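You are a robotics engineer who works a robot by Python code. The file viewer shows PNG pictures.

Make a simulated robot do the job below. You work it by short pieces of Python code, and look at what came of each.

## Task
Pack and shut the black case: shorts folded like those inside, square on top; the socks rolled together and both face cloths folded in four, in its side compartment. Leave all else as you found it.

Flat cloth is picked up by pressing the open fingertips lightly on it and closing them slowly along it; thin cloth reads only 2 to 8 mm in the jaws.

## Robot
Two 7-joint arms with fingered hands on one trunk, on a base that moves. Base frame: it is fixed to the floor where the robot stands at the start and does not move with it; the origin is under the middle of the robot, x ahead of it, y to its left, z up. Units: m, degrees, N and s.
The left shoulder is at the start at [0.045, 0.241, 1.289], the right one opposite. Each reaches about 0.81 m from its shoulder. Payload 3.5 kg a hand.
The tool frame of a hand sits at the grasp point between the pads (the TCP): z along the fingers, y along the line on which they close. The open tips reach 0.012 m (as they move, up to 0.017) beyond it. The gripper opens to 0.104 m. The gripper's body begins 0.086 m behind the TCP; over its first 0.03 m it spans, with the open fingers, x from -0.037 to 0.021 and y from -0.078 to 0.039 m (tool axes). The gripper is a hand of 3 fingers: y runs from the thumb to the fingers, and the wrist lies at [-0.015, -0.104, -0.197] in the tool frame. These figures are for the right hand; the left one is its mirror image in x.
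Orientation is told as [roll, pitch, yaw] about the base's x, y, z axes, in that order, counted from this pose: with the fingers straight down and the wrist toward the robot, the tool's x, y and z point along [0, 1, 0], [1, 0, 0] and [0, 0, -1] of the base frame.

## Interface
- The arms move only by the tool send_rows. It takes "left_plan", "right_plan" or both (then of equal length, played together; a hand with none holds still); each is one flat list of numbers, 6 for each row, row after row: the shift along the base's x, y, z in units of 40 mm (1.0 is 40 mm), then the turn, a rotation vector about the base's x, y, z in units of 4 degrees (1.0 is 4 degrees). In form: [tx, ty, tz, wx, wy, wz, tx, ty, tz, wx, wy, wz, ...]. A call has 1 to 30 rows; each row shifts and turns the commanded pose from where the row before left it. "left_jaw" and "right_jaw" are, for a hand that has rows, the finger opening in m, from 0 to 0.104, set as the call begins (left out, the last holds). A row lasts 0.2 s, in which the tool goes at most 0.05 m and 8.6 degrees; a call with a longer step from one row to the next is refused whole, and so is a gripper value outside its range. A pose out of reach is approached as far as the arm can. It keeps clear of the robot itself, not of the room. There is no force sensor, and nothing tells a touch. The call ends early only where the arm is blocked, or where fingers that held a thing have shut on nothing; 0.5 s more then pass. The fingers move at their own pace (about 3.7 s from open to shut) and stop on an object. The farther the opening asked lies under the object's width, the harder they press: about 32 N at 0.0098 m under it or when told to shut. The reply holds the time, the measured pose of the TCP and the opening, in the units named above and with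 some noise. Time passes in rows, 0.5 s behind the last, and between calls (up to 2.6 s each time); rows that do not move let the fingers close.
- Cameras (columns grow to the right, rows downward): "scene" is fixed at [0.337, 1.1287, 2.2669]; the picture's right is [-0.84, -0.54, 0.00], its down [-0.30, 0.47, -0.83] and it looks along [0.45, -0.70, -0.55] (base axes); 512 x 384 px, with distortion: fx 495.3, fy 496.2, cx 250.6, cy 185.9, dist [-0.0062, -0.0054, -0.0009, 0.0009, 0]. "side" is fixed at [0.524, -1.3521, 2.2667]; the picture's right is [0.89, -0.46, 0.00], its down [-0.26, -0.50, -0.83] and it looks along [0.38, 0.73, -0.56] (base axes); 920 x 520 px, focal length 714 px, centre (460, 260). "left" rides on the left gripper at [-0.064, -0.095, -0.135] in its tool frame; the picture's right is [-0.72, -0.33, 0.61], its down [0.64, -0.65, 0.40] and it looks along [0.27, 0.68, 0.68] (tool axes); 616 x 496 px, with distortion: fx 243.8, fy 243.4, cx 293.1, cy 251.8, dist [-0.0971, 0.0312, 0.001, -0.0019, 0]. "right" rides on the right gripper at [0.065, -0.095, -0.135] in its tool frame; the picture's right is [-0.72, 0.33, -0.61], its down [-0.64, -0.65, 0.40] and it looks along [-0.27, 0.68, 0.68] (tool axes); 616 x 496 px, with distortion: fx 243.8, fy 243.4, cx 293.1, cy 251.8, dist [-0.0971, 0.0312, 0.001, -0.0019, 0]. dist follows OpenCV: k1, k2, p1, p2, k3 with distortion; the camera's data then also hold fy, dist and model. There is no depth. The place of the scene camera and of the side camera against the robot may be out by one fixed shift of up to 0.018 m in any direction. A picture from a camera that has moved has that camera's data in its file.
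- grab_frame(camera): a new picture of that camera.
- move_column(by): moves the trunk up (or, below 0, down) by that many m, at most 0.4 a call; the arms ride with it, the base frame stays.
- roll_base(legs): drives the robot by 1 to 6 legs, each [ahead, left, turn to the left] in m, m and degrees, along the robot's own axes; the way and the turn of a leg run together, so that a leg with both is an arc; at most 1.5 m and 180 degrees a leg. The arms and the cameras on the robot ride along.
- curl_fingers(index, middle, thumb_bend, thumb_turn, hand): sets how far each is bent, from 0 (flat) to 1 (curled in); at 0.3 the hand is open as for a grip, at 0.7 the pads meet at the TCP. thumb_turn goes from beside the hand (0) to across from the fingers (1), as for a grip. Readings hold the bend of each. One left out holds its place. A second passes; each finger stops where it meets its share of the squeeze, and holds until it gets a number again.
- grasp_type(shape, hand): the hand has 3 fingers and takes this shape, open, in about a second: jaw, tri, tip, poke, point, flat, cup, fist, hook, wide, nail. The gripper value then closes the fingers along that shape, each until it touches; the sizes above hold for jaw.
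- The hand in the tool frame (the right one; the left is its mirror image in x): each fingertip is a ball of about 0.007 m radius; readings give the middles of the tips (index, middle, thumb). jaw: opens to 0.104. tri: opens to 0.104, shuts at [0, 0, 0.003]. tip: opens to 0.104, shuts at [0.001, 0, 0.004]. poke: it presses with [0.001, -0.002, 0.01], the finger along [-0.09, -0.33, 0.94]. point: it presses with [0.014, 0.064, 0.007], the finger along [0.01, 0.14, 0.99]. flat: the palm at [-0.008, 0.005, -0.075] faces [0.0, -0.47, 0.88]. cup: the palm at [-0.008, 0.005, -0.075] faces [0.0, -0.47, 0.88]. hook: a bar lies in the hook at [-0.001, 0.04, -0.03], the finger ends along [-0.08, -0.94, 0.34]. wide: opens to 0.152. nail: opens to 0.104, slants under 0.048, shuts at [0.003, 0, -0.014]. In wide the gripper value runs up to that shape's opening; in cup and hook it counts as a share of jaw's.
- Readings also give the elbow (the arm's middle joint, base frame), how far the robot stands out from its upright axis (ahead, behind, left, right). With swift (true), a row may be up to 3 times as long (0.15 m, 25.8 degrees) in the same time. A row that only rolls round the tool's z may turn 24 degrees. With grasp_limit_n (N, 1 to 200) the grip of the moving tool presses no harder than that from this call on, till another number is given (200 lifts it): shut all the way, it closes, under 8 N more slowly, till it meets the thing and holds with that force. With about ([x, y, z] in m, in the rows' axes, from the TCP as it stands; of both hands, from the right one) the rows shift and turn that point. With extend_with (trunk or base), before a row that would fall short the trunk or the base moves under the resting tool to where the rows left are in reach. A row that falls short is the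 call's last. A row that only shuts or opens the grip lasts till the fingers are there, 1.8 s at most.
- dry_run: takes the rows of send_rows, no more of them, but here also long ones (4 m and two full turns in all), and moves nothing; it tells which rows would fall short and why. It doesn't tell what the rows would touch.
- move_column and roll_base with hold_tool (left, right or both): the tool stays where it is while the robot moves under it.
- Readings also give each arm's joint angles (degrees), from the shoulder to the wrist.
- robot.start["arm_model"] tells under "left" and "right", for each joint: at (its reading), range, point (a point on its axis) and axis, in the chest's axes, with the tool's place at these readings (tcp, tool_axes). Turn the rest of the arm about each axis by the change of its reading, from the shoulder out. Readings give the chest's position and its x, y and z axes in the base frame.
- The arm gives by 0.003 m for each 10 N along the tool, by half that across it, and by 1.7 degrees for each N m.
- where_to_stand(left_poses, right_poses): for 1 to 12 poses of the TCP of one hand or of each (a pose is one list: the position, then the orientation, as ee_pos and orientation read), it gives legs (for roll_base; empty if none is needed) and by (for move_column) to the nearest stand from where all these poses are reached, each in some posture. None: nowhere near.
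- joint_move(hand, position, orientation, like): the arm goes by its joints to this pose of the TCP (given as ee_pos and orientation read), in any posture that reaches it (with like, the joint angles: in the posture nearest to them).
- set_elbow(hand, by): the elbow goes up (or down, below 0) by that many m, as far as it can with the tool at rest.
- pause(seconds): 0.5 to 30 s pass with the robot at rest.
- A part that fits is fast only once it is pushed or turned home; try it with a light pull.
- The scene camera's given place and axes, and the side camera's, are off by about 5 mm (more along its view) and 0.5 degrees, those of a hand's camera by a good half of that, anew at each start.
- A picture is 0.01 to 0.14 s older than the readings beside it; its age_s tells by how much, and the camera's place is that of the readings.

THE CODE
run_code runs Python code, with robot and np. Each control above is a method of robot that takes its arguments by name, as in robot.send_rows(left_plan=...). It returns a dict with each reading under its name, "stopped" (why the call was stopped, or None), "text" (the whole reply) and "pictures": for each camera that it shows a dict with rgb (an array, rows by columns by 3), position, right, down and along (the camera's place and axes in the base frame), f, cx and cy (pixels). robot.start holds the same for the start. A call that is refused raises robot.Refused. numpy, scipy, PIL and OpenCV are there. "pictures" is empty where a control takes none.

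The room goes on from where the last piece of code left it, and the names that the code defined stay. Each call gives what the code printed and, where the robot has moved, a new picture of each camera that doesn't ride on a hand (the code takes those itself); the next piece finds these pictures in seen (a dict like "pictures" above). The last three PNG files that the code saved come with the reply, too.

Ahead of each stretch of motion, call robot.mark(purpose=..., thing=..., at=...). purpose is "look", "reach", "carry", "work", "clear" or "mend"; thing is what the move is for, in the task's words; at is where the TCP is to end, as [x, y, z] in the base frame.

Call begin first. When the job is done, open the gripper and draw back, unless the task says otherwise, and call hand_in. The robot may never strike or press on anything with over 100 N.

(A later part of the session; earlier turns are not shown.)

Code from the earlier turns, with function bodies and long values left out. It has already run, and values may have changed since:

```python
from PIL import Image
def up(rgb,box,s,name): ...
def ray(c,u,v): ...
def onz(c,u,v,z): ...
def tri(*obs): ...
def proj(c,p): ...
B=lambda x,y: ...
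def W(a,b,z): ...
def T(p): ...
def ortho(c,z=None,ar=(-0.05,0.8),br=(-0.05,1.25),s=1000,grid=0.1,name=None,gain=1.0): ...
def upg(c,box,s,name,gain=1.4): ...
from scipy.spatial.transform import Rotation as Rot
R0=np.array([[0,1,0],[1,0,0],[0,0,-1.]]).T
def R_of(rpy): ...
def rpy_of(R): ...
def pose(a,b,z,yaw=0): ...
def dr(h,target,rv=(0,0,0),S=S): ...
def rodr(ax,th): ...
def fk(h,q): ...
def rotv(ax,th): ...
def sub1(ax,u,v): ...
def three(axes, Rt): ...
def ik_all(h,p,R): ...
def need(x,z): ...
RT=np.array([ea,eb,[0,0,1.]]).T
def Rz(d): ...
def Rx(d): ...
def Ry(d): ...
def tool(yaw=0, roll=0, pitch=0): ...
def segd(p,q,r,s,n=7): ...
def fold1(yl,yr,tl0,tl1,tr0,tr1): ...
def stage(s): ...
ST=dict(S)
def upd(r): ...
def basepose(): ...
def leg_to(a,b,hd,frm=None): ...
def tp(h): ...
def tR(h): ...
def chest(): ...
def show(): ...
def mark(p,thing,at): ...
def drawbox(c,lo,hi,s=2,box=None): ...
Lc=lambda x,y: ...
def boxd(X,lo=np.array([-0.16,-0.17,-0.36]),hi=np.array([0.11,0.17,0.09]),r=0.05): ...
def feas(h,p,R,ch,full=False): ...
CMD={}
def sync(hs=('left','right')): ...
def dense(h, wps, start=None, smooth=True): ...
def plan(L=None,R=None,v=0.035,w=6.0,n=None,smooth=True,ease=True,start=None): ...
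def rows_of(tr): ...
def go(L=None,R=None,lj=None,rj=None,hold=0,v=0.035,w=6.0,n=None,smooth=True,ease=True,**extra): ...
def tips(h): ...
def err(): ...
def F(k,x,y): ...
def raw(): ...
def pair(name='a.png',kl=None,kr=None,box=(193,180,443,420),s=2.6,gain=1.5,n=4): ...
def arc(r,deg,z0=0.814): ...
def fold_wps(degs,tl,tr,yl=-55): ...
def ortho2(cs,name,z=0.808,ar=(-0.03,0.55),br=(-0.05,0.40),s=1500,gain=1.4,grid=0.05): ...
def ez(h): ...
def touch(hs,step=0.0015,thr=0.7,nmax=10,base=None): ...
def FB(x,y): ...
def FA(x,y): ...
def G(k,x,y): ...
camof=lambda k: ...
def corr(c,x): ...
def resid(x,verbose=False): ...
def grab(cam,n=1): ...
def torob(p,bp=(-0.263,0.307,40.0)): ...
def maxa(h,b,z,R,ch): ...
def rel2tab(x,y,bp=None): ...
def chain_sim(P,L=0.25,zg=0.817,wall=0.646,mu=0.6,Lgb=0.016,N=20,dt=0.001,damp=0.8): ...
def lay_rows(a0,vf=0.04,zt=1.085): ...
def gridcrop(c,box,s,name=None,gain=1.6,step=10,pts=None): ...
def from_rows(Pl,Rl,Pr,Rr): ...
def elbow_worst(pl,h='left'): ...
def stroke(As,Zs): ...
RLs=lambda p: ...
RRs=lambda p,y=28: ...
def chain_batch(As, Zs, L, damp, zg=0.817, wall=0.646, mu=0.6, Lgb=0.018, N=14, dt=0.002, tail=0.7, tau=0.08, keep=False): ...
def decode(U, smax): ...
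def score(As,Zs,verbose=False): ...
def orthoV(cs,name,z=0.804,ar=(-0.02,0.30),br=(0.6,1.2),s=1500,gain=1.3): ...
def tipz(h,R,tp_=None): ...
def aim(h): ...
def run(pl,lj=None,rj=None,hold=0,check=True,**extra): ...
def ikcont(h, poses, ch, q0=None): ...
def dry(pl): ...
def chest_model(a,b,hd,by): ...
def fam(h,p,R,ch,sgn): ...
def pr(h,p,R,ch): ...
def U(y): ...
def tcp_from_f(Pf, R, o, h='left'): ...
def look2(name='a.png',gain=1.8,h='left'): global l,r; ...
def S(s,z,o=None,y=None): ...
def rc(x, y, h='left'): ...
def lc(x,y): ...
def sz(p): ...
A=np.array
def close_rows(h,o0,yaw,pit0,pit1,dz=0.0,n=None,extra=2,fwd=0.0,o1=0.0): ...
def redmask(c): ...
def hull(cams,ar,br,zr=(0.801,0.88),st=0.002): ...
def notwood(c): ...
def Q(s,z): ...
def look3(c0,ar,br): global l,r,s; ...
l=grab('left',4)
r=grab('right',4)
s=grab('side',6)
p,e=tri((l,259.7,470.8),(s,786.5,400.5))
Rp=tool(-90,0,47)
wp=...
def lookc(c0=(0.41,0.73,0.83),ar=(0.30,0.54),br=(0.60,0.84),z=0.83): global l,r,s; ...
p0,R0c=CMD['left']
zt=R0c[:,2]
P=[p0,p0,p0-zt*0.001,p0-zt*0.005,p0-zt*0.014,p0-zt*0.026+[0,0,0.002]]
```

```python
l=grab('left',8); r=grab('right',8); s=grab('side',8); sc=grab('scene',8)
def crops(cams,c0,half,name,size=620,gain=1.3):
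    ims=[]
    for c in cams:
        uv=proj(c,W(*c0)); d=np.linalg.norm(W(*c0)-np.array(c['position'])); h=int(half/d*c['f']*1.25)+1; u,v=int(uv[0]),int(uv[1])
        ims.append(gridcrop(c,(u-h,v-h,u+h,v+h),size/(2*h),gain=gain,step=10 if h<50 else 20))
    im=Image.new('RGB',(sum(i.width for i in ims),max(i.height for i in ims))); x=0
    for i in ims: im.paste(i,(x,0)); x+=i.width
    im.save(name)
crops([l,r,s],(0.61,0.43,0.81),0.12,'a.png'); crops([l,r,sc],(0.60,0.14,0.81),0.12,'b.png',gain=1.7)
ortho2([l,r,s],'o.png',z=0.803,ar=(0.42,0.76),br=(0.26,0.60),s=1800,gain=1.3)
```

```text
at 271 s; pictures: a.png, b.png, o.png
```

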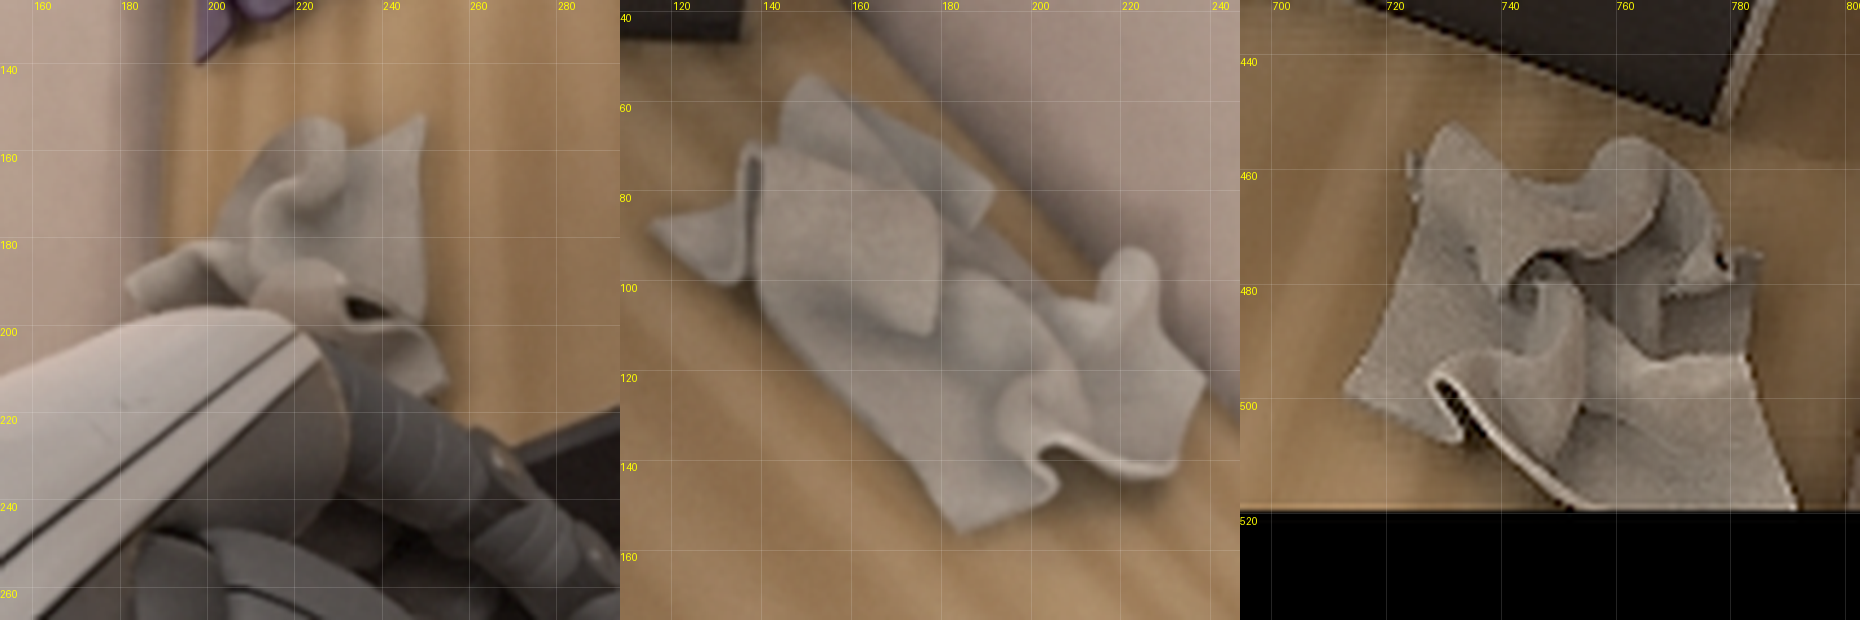

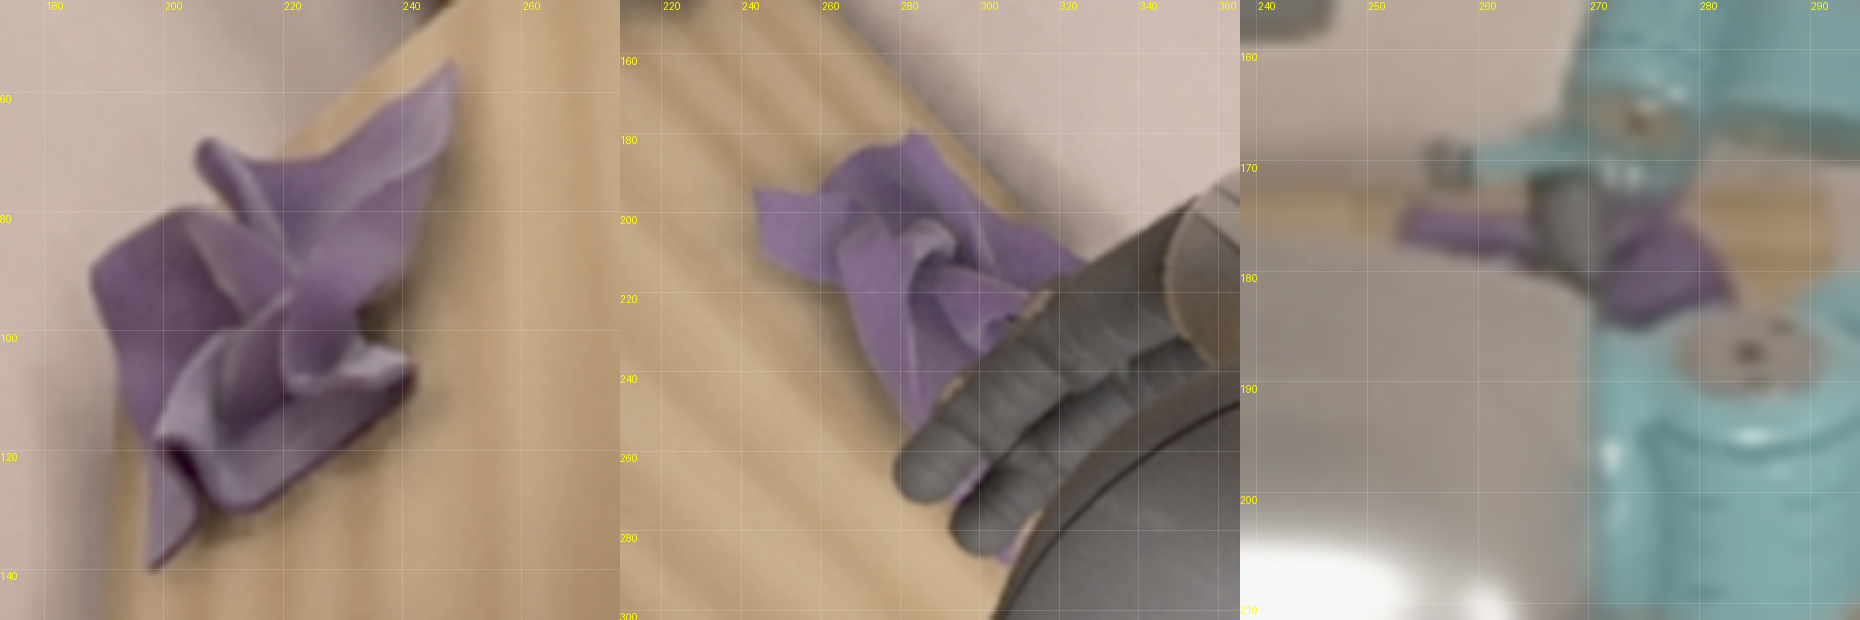

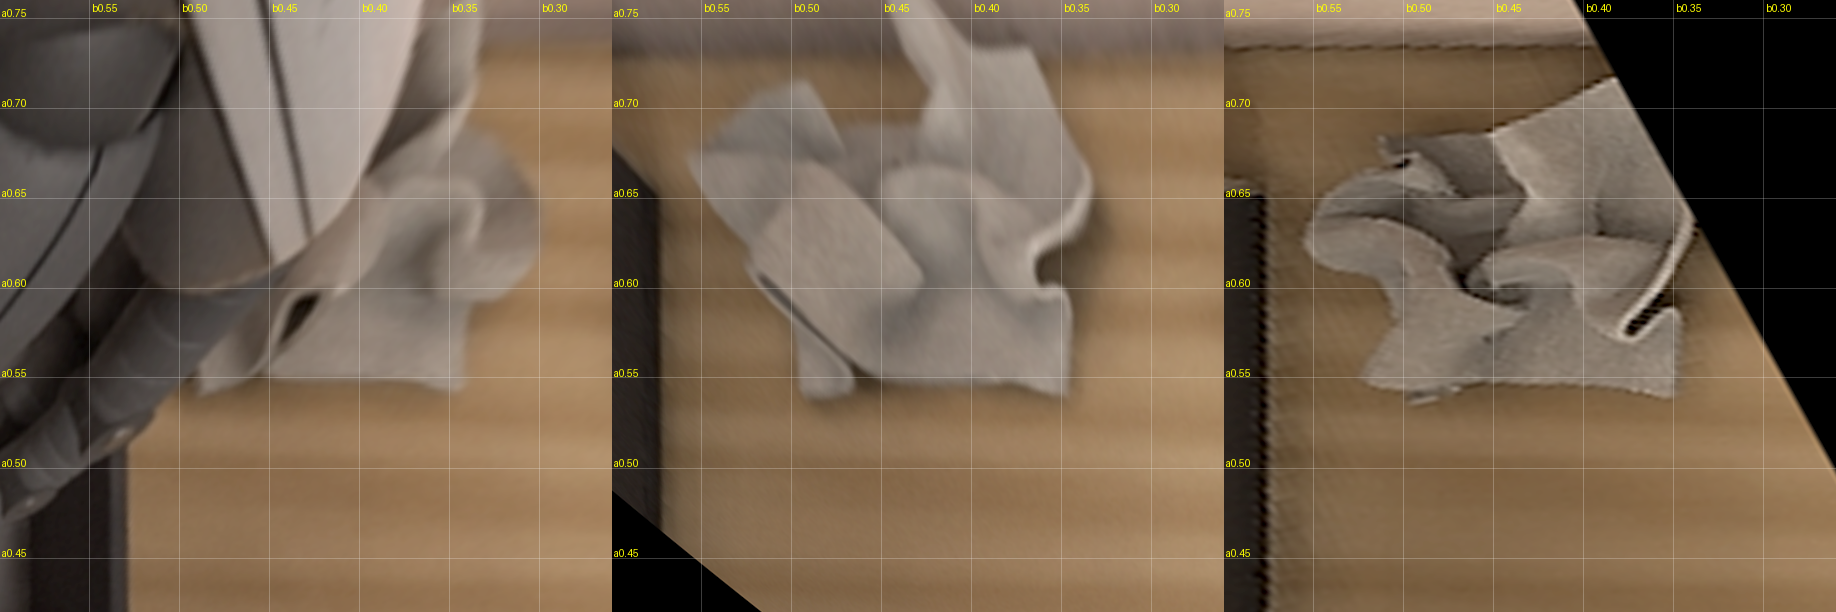

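```python
for by in (-0.17,-0.21):
    ch=chest_model(-0.149,0.35,0,by); print(by,ch[0].round(3))
    for h,p,y,pt in [('left',(0.555,0.485,0.813),-20,0),('right',(0.555,0.36,0.813),30,0),('left',(0.36,0.46,1.08),-25,-20),('right',(0.36,0.22,1.08),25,-20),('left',(0.42,0.46,0.93),-25,-25),('right',(0.42,0.22,0.93),25,-25),('left',(0.30,0.46,0.83),-25,-45),('right',(0.30,0.22,0.83),25,-45),('left',(0.36,0.34,0.815),-90,0),('left',(0.61,0.68,0.96),0,-20),('left',(0.50,0.68,0.83),0,-20),('right',(0.53,0.06,0.813),20,0)]:
        print('  ',h,p,y,pt,pr(h,np.array(p),tool(y,0,pt),ch))
print(robot.start['arm_model']['right']['range'])
```

```text
-0.17 [-0.075  0.35   1.12 ]
   left (0.555, 0.485, 0.813) -20 0 m21 [106, 18, -123, 60, -89, 30, -151] | m45 [91, 23, -91, 60, 69, -46, 25]
   right (0.555, 0.36, 0.813) 30 0 m 4 [95, -2, -104, 36, -91, 40, -167] | m21 [90, -2, -90, 36, 75, -45, 12]
   left (0.36, 0.46, 1.08) -25 -20 m14 [76, 31, -32, 130, -131, 100, -140] | m14 [76, 31, -32, 130, 49, -100, 40]
   right (0.36, 0.22, 1.08) 25 -20 m13 [154, 51, -123, 131, -114, 44, -109] | m13 [154, 51, -123, 131, 66, -44, 71]
   left (0.42, 0.46, 0.93) -25 -25 m11 [62, 44, -53, 123, -152, 63, -135] | m20 [43, 24, -26, 123, 25, -75, 19]
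   right (0.42, 0.22, 0.93) 25 -25 m14 [56, 44, -45, 124, -150, 63, -142] | m20 [119, 50, -121, 124, 19, -42, 90]
   left (0.3, 0.46, 0.83) -25 -45 m 9 [-13, 2, -7, 134, -146, 33, 146] | m 9 [-13, 2, -7, 134, 34, -33, -34]
   right (0.3, 0.22, 0.83) 25 -45 m 9 [85, 54, -131, 135, 129, 71, -64] | m 9 [85, 54, -131, 135, -51, -71, 116]
   left (0.36, 0.34, 0.815) -90 0 m33 [103, 20, -112, 85, -61, 37, 138] | m45 [90, 22, -92, 85, 100, -50, -35]
   left (0.61, 0.68, 0.96) 0 -20 m38 [111, 44, -108, 69, -118, 33, -133] | m66 [92, 44, -74, 69, 52, -45, 34]
   left (0.5, 0.68, 0.83) 0 -20 m 9 [47, 51, -39, 97, -154, 49, -139] | m46 [35, 31, -10, 97, 22, -59, 15]
   right (0.53, 0.06, 0.813) 20 0 m12 [57, 15, -3, 68, -152, 78, 158] | m65 [83, 43, -78, 68, 75, -47, 5]
-0.21 [-0.059  0.35   1.08 ]
   left (0.555, 0.485, 0.813) -20 0 m26 [111, 24, -116, 70, -97, 38, -145] | m50 [96, 27, -88, 70, 67, -52, 29]
   right (0.555, 0.36, 0.813) 30 0 m15 [106, 3, -112, 51, -89, 40, -156] | m27 [96, 5, -88, 51, 70, -51, 21]
   left (0.36, 0.46, 1.08) -25 -20 m15 [92, 36, -39, 129, -121, 99, -133] | m15 [92, 36, -39, 129, 59, -99, 47]
   right (0.36, 0.22, 1.08) 25 -20 m14 [149, 55, -105, 129, -105, 56, -118] | m14 [149, 55, -105, 129, 75, -56, 62]
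   left (0.42, 0.46, 0.93) -25 -25 m16 [64, 41, -45, 128, -147, 72, -139] | m16 [54, 31, -32, 128, 30, -79, 29]
   right (0.42, 0.22, 0.93) 25 -25 m15 [108, 56, -96, 128, -147, 51, -110] | m15 [134, 49, -128, 128, 25, -42, 93]
   left (0.3, 0.46, 0.83) -25 -45 m 0 [-11, 3, -8, 143, -154, 39, 157] | m 0 [-11, 3, -8, 143, 26, -39, -23]
   right (0.3, 0.22, 0.83) 25 -45 m 0 [102, 52, -143, 144, 133, 78, -63] | m 0 [102, 52, -143, 144, -47, -78, 117]
   left (0.36, 0.34, 0.815) -90 0 m29 [116, 20, -118, 92, -55, 34, 140] | m47 [98, 25, -93, 92, 101, -51, -29]
   left (0.61, 0.68, 0.96) 0 -20 m36 [117, 47, -104, 75, -116, 39, -136] | m65 [100, 47, -75, 75, 55, -50, 35]
   left (0.5, 0.68, 0.83) 0 -20 m13 [60, 60, -51, 105, -150, 51, -130] | m39 [42, 44, -20, 105, 27, -61, 29]
   right (0.53, 0.06, 0.813) 20 0 m10 [59, 14, 0, 76, -154, 87, 160] | m64 [91, 48, -81, 76, 75, -51, 10]
[[-66.0, 170.0], [-23.0, 147.0], [-147.0, 147.0], [2.0, 144.0], [-164.0, 164.0], [-115.0, 115.0], [-172.0, 172.0]]
at 271 s; pictures: none, as the robot has not moved
```

```python
def to_base_pose(p,R):
    Rb=RT@R if False else None
print(ST['right_orientation'],ST['right_ee_pos'])
```

```text
[0.0, -0.1, -52.1] [1.3139, -0.5967, 0.9805]
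at 271 s; pictures: none, as the robot has not moved
```

```python
def base_ori(R):
    e=Rot.from_matrix(RT@R@R0.T).as_euler('xyz',degrees=True); assert np.allclose(R_of(e),RT@R,atol=1e-6); return [float(x) for x in e]
pT=A([0.49,0.315,0.975]); RTg=tool(28,0,-5)
print(pr('right',pT,RTg,chest()))
mark('reach','face cloths',(0.555,0.36,0.815))
r_=robot.joint_move(hand='right',position=[float(x) for x in W(*pT)],orientation=base_ori(RTg),like=[95,15,-90,65,70,-55,20]); upd(r_); sync(['right']); show()
mark('reach','face cloths',(0.555,0.485,0.815))
go(L=[(A([0.49,0.515,0.978]),tool(-25,0,-5))],R=[(pT,RTg)],rj=0.036,v=0.035); 
r_=robot.move_column(by=-0.074); upd(r_); sync(); show()
l=grab('left',8); r=grab('right',8); s=grab('side',8)
crops([l,r,s],(0.60,0.43,0.81),0.11,'a.png')
ortho2([l,r,s],'o.png',z=0.803,ar=(0.48,0.76),br=(0.28,0.58),s=2100,gain=1.3,grid=0.02)
```

```text
m35 [107, 18, -111, 77, -105, 39, -136] | m43 [95, 21, -91, 77, 64, -52, 37]
t 274.8 base [-0.148  0.35   0.208] chest [-0.0998  0.349   1.1941] pitch 7.9 travel [-0.288, 0.466]
left [0.3849 0.6854 0.9657] rpy [  0.   15.  -64.9] open 0.0337 bend [0.56, 0.56, 0.57, 1.0] q [85.2, 55.2, -72.0, 80.3, 96.2, -79.6, -41.9] elbow [0.1123 0.8218 1.157 ]
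right [0.4897 0.3151 0.9742] rpy [ 0.1 -4.8 28. ] open 0.0403 bend [0.55, 0.55, 0.54, 1.0] q [86.0, 19.7, -76.6, 76.7, 56.4, -59.5, 31.7] elbow [0.2084 0.0331 1.138 ]
t 278.5 base [-0.148  0.35   0.208] chest [-0.0754  0.349   1.1204] pitch 11.9 travel [-0.214, 0.54]
left [0.4897 0.5149 0.9061] rpy [  0.1  -5.2 -25.2] open 0.0337 bend [0.56, 0.56, 0.57, 1.0] q [70.8, 34.2, -47.5, 92.7, 50.8, -72.3, 17.7] elbow [0.1786 0.742  0.998 ]
right [0.4894 0.3154 0.9034] rpy [-0.1 -5.4 28.1] open 0.0366 bend [0.56, 0.56, 0.55, 1.0] q [73.0, 15.2, -51.0, 85.6, 39.5, -75.6, 23.4] elbow [0.214 0.051 0.989]
at 278 s; pictures: scene, side, a.png, o.png
```

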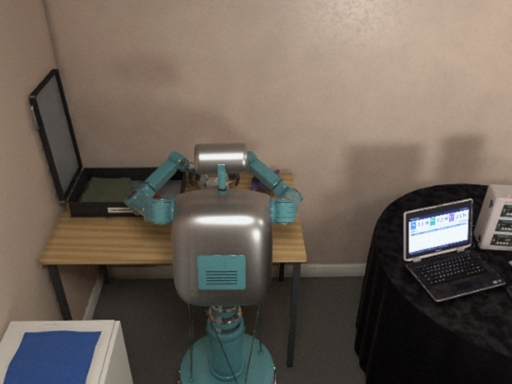

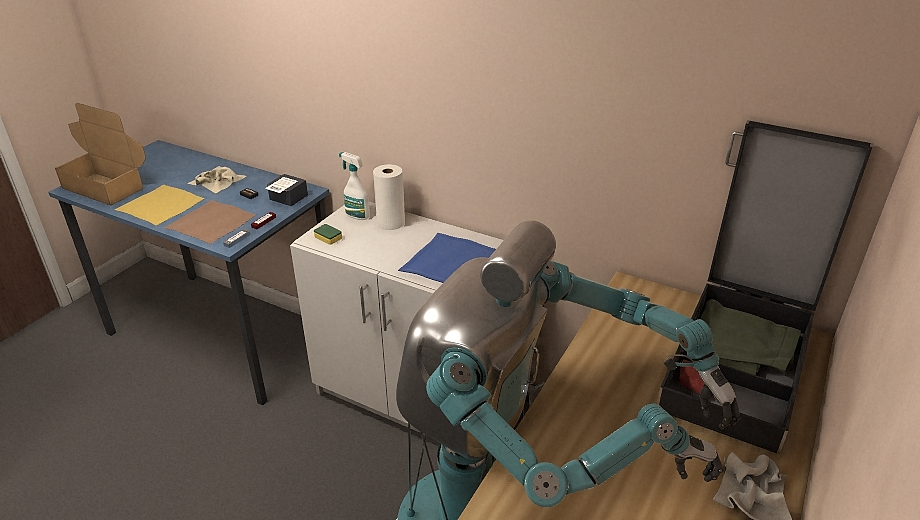

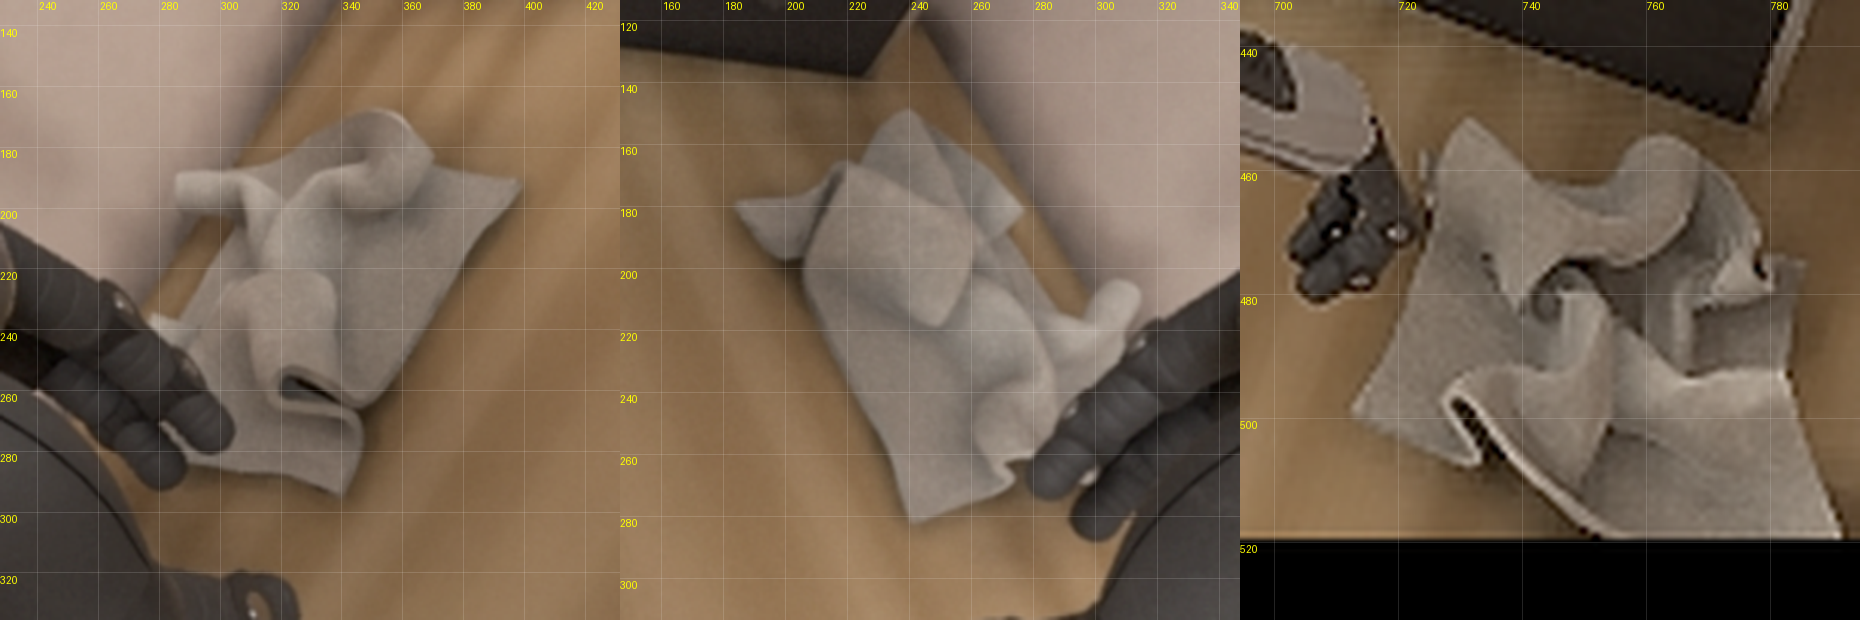

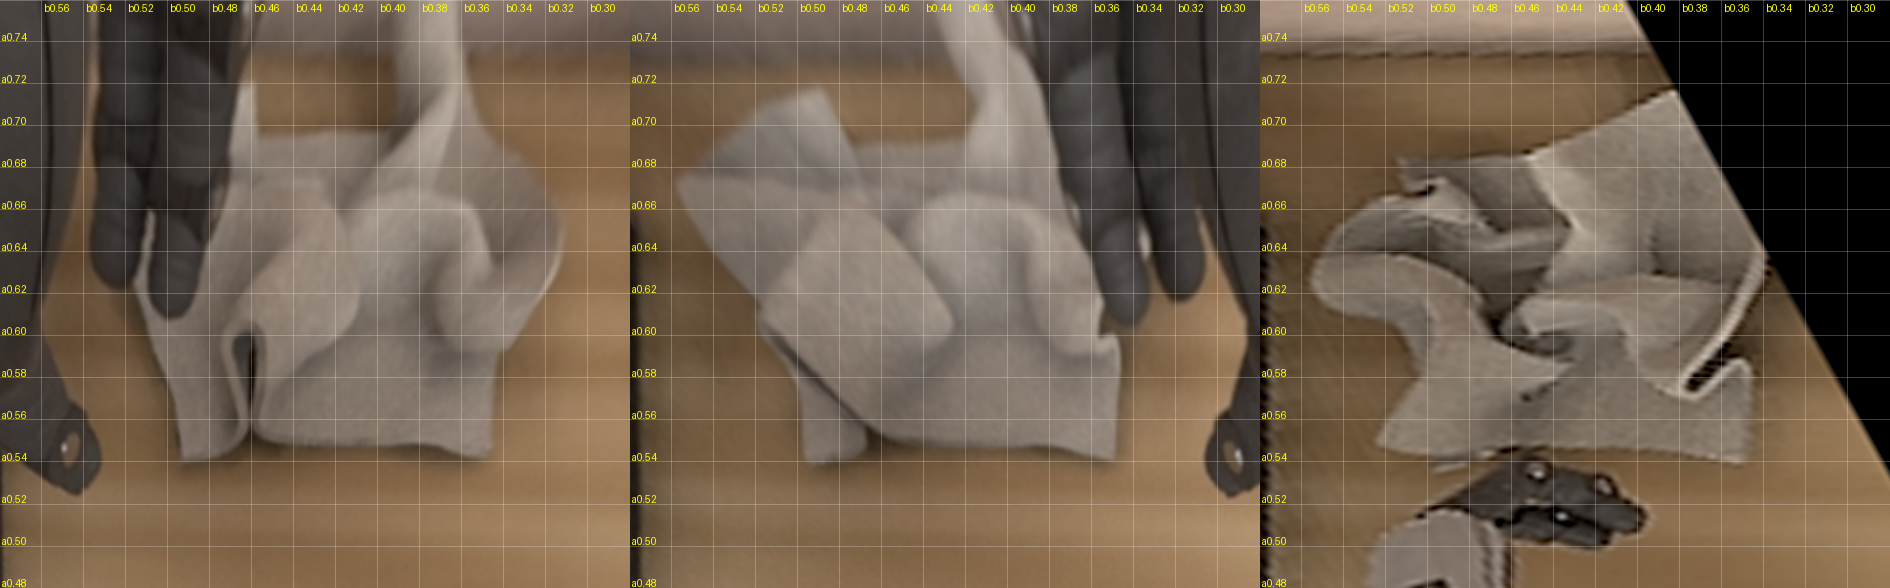

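```python
for nm,obs in dict(cornerR=[(l,398.5,190.5),(r,241,281.5),(s,712.5,499)],cornerL=[(l,340,294),(r,184,178.5)],foldR=[(l,370,183),(r,266,261),(s,728.5,495)],foldL=[(l,321,252),(r,219,166),(s,731,452)],baseR=[(r,273,268),(s,732,507)]).items():
    p,e=tri(*obs); print(nm,T(p).round(4),e)
crops([l,r],(0.60,0.14,0.81),0.12,'b.png',gain=1.7,size=800)
a=gridcrop(r,(225,225,300,295),11,gain=1.3,step=10); b=gridcrop(l,(330,160,405,230),11,gain=1.3,step=10)
im=Image.new('RGB',(a.width+b.width,max(a.height,b.height))); im.paste(a,(0,0)); im.paste(b,(a.width,0)); im.save('a.png')
ch=chest()
for y in (35,45,55):
    print(y,pr('right',A([0.553,0.366,0.813]),tool(y,0,0),ch))
```

```text
cornerR [0.5407 0.3491 0.8062] [0.0017, 0.0014, 0.0014]
cornerL [0.5373 0.4928 0.808 ] [0.0001, 0.0001]
foldR [0.5699 0.3572 0.8282] [0.001, 0.001, 0.0016]
foldL [0.5477 0.4678 0.8584] [0.0008, 0.001, 0.0007]
baseR [0.5878 0.3465 0.8106] [0.003, 0.003]
35 m 5 [76, -13, -23, 32, -157, 59, 167] | m19 [90, -3, -89, 32, 81, -44, 2]
45 -- | --
55 -- | --
at 278 s; pictures: b.png, a.png
```

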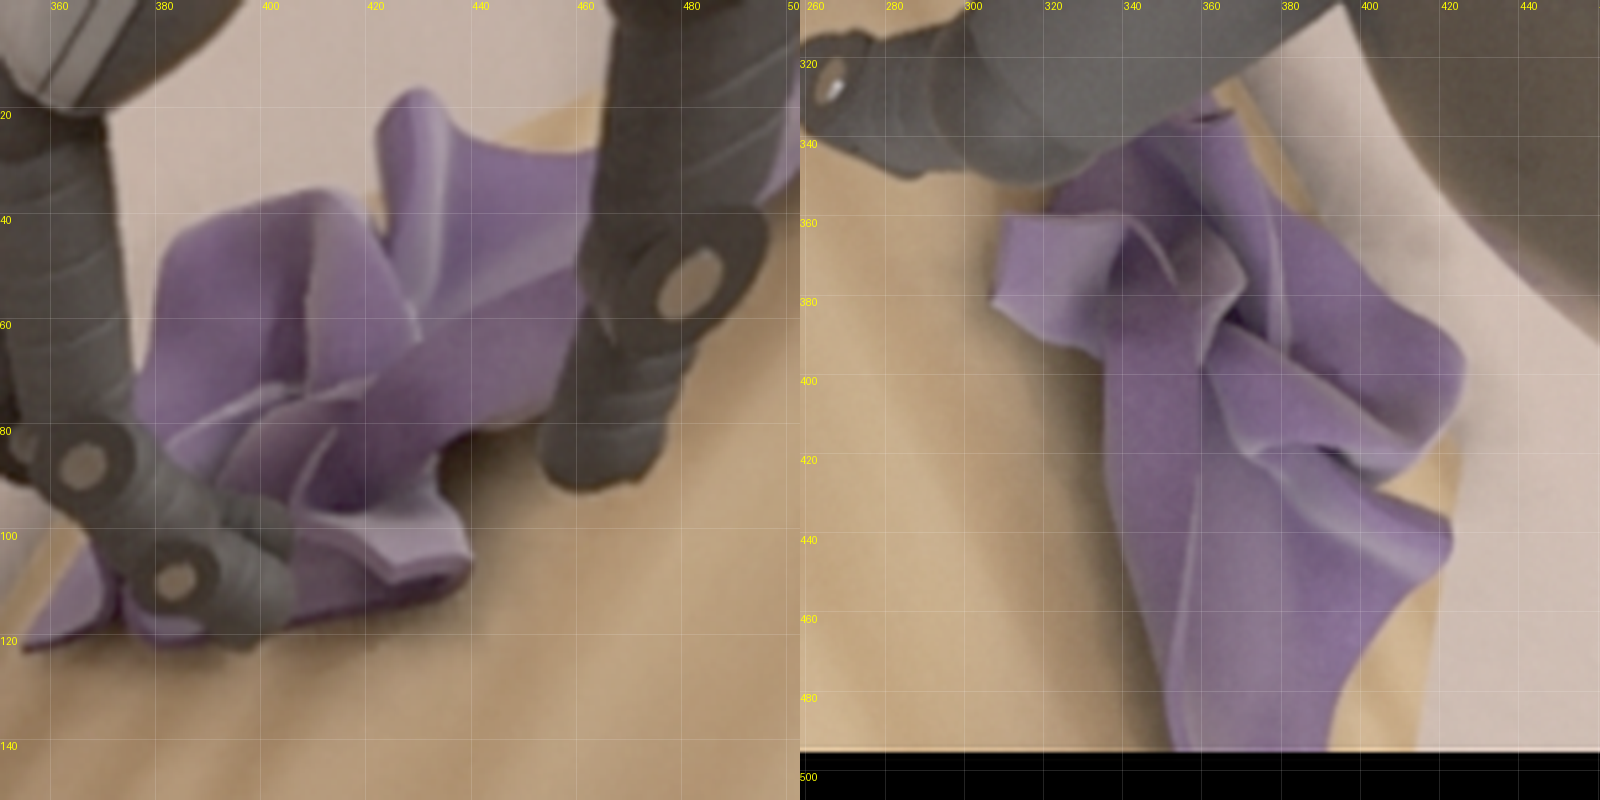

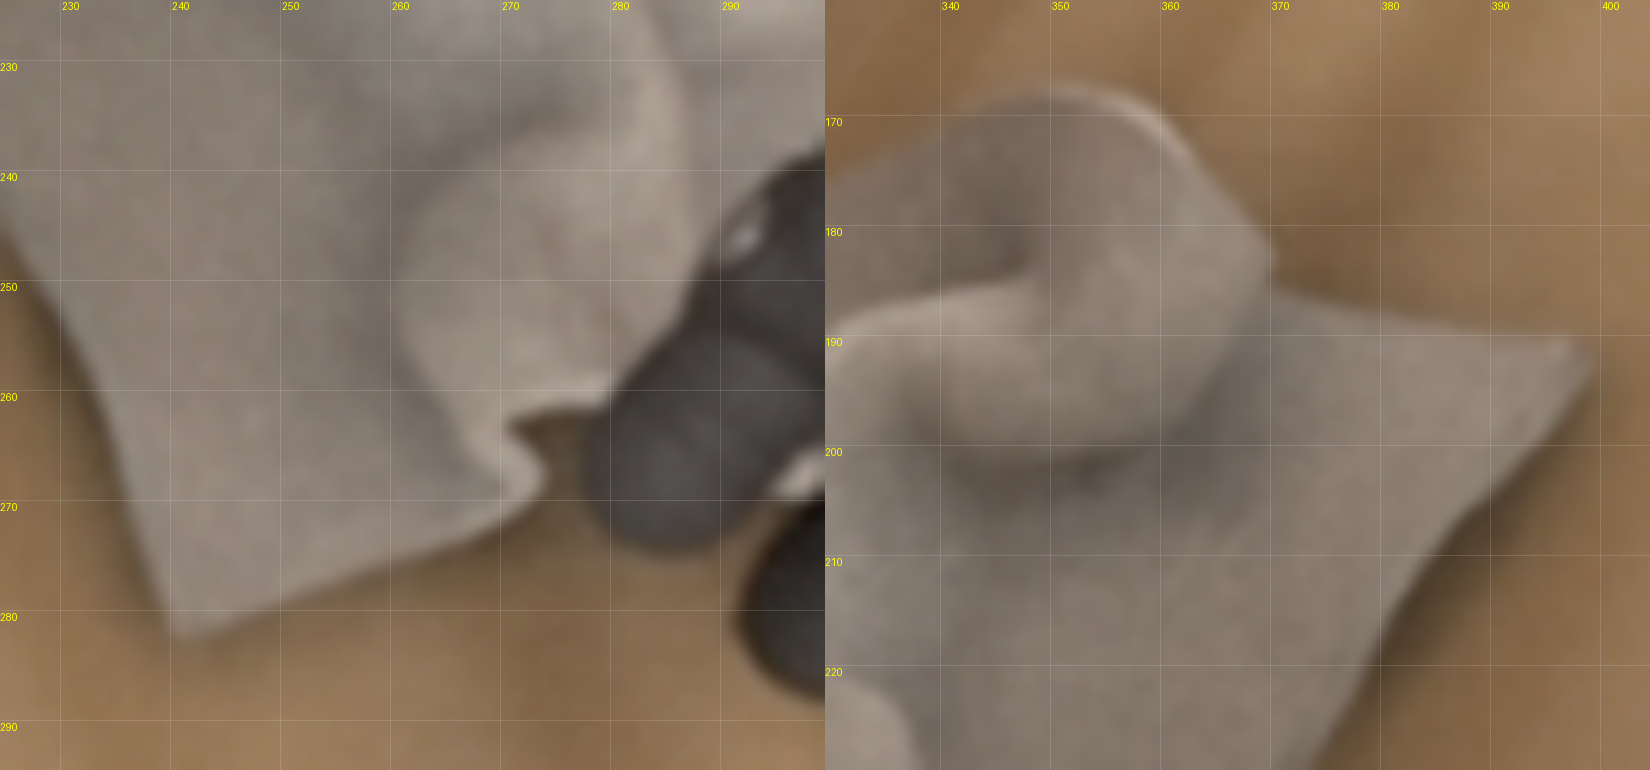

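```python
yl,yr=-5,35; o0=0.026
RL=tool(yl,0,0); RR=tool(yr,0,0)
pl_=tcp_from_f(A([0.572,0.4835,0.8135]),RL,o0,'left'); pr_=tcp_from_f(A([0.5680,0.3690,0.8135]),RR,o0,'right'); print(pl_,pr_)
dL=A([-0.004,0.016,0]); dR=-U(yr)*0.016+A([-0.004,0.004,0])
mark('reach','face cloths',tuple(pr_))
pl=plan(L=[(pl_+dL+[-0.01,0.003,0.055],RL),(pl_+dL+[0,0,0.010],RL),(pl_,RL)],R=[(pr_+dR+[-0.008,-0.006,0.055],RR),(pr_+dR+[0,0,0.008],RR),(pr_,RR)],v=[0.028,0.02,0.009])
run(pl,lj=o0,rj=o0); show(); print(tips('left').round(4),tips('right').round(4),ez('left'),ez('right'))
l,r=pair('a.png',box=(213,200,423,400),s=3.6,gain=1.4)
```

```text
[0.5519 0.4828 0.817 ] [0.5502 0.3596 0.817 ]
t 281.0 base [-0.148  0.35   0.208] chest [-0.075   0.3491  1.1205] pitch 11.9 travel [-0.214, 0.54]
left [0.552  0.4833 0.8157] rpy [ 0.2  0.1 -4.9] open 0.0257 bend [0.6, 0.6, 0.6, 1.0] q [72.4, 15.9, -53.4, 64.1, 32.6, -67.8, 33.0] elbow [0.2106 0.6498 0.985 ]
right [0.5507 0.3597 0.8158] rpy [-0.   0.1 34.9] open 0.0238 bend [0.6, 0.6, 0.61, 1.0] q [80.6, -3.6, -56.7, 37.2, 50.9, -54.9, -1.5] elbow [0.2301 0.1513 1.022 ]
[[0.5714 0.4754 0.8112]
 [0.5733 0.4922 0.8112]
 [0.5309 0.4851 0.8125]] [[0.5632 0.3763 0.8111]
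 [0.5733 0.3623 0.8121]
 [0.5331 0.3472 0.8126]] -1.2999999999999678 -1.1999999999998678
at 281 s; pictures: scene, side, a.png
```

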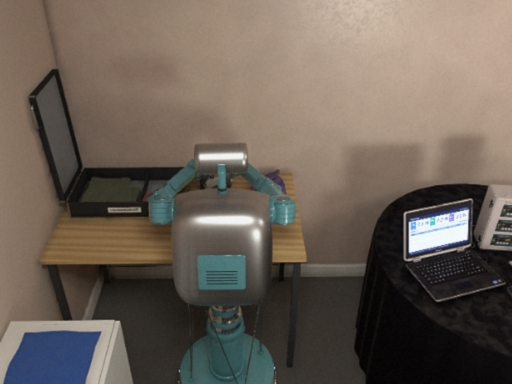

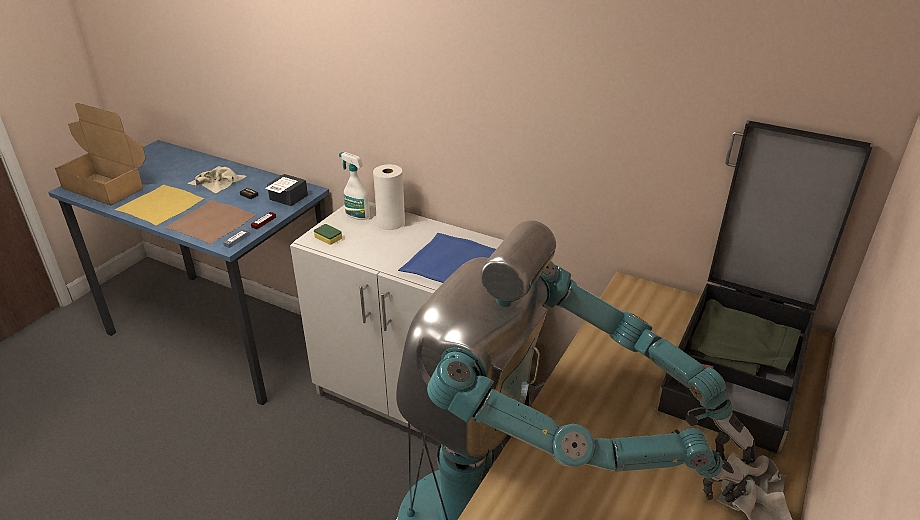

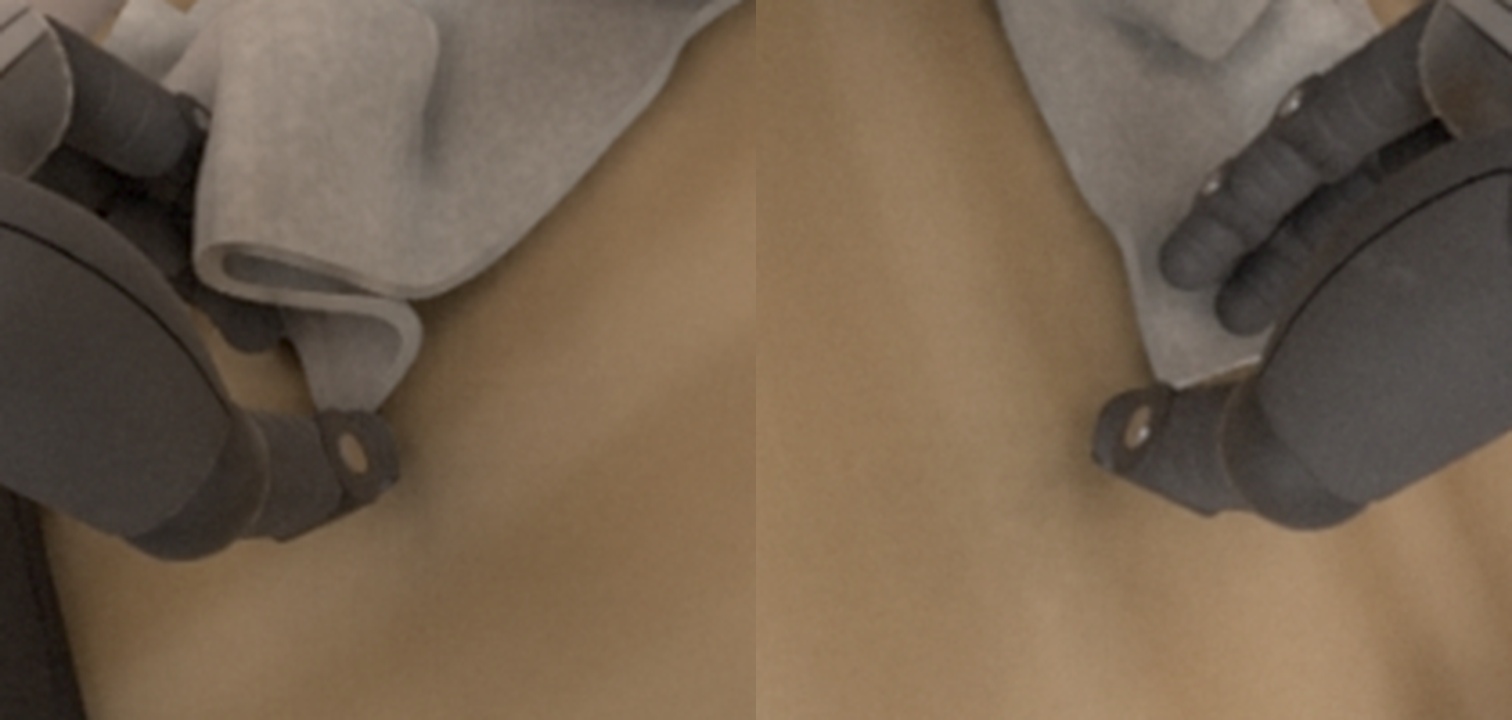

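```python
ortho2([l,r],'o.png',z=0.805,ar=(0.50,0.64),br=(0.32,0.53),s=4300,gain=1.4,grid=0.01)
uv=proj(r,W(0.555,0.48,0.82)); u,v=int(uv[0]),int(uv[1])
a=gridcrop(l,(255,250,345,335),10,gain=1.5,step=0,pts=[tuple(t) for t in tips('left')]); b=gridcrop(r,(u-50,v-50,u+50,v+35),10,gain=1.5,step=0,pts=[tuple(t) for t in tips('left')])
im=Image.new('RGB',(a.width+b.width,max(a.height,b.height))); im.paste(a,(0,0)); im.paste(b,(a.width,0)); im.save('a.png')
```

```text
at 281 s; pictures: o.png, a.png
```

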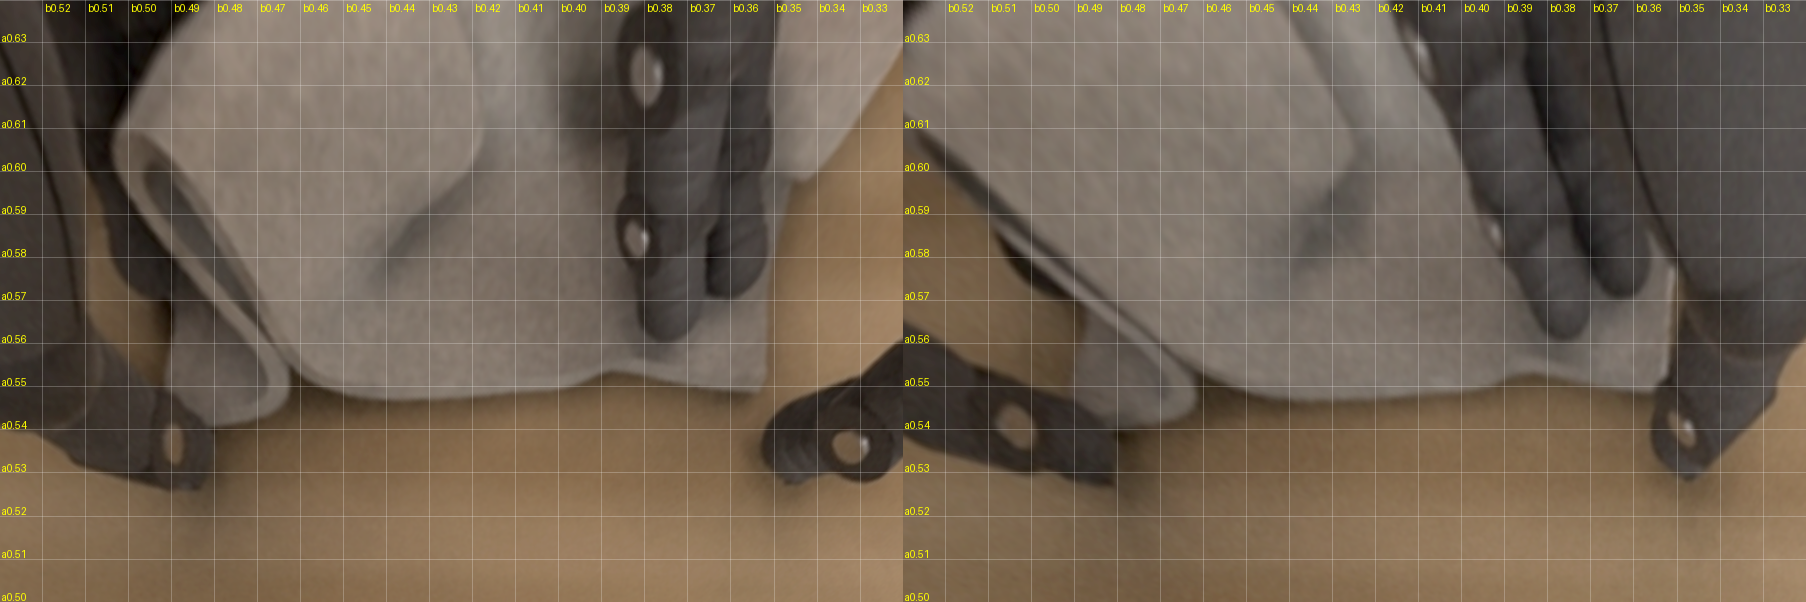

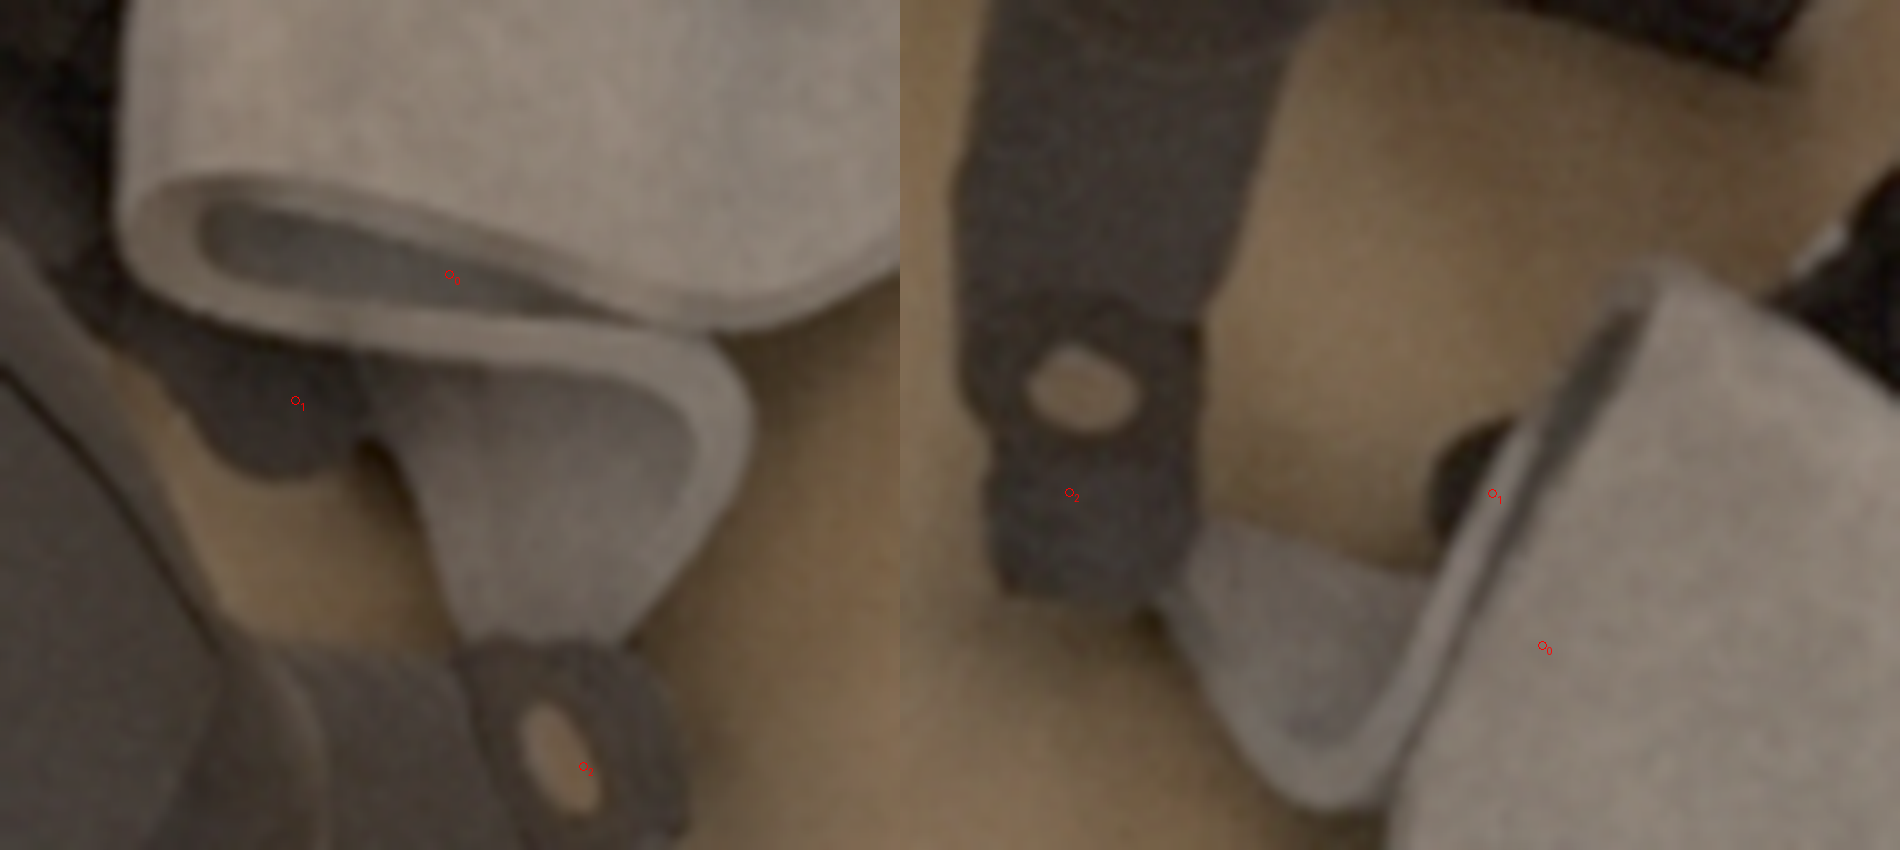

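```python
mark('reach','face cloths',tuple(pr_))
go(L=[(A([0.5525,0.4815,0.8127]),tool(yl,0,-1.5))],R=[(A([*(pr_+U(yr)*0.005)[:2],0.8127]),tool(yr,0,-1.5))],n=2,check=False)
print(tips('left').round(4),tips('right').round(4),ez('left'),ez('right'))
a=close_rows('left',0.026,yl,-1.5,-3,extra=3); b=close_rows('right',0.024,yr,-1.5,-3,n=5,extra=3); a.update(b)
run(a,lj=0.0,rj=0.0); show(); print(tips('left').round(4),tips('right').round(4),ez('left'),ez('right'))
l,r=pair('a.png',box=(233,220,393,380),s=4.6,gain=1.4)
```

```text
[[0.5716 0.4739 0.8097]
 [0.5735 0.4907 0.8096]
 [0.5311 0.4836 0.8099]] [[0.5671 0.3782 0.8114]
 [0.5765 0.364  0.8106]
 [0.5374 0.35   0.81  ]] 0.9000000000000119 1.0000000000000009
left max step 0.0026 0.3
right max step 0.0024 0.3
t 284.1 base [-0.148  0.35   0.208] chest [-0.0757  0.349   1.1204] pitch 11.9 travel [-0.214, 0.54]
left [0.5654 0.48   0.8146] rpy [-0.1 -3.1 -4.9] open 0.0 bend [0.7, 0.72, 0.7, 1.0] q [72.2, 14.9, -53.4, 61.9, 30.6, -63.5, 33.3] elbow [0.211  0.6448 0.984 ]
right [0.5639 0.3694 0.814 ] rpy [-0.1 -2.8 35.1] open 0.0 bend [0.71, 0.72, 0.7, 1.0] q [84.5, -6.1, -66.4, 28.3, 62.6, -46.5, -4.5] elbow [0.2318 0.1669 1.039 ]
[[0.5701 0.4732 0.8096]
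 [0.5654 0.4914 0.8115]
 [0.5567 0.4796 0.8097]] [[0.5595 0.3751 0.8117]
 [0.5684 0.359  0.8111]
 [0.5667 0.3684 0.8103]] 1.7464099933165445 1.172586941624365
at 285 s; pictures: scene, side, a.png
```

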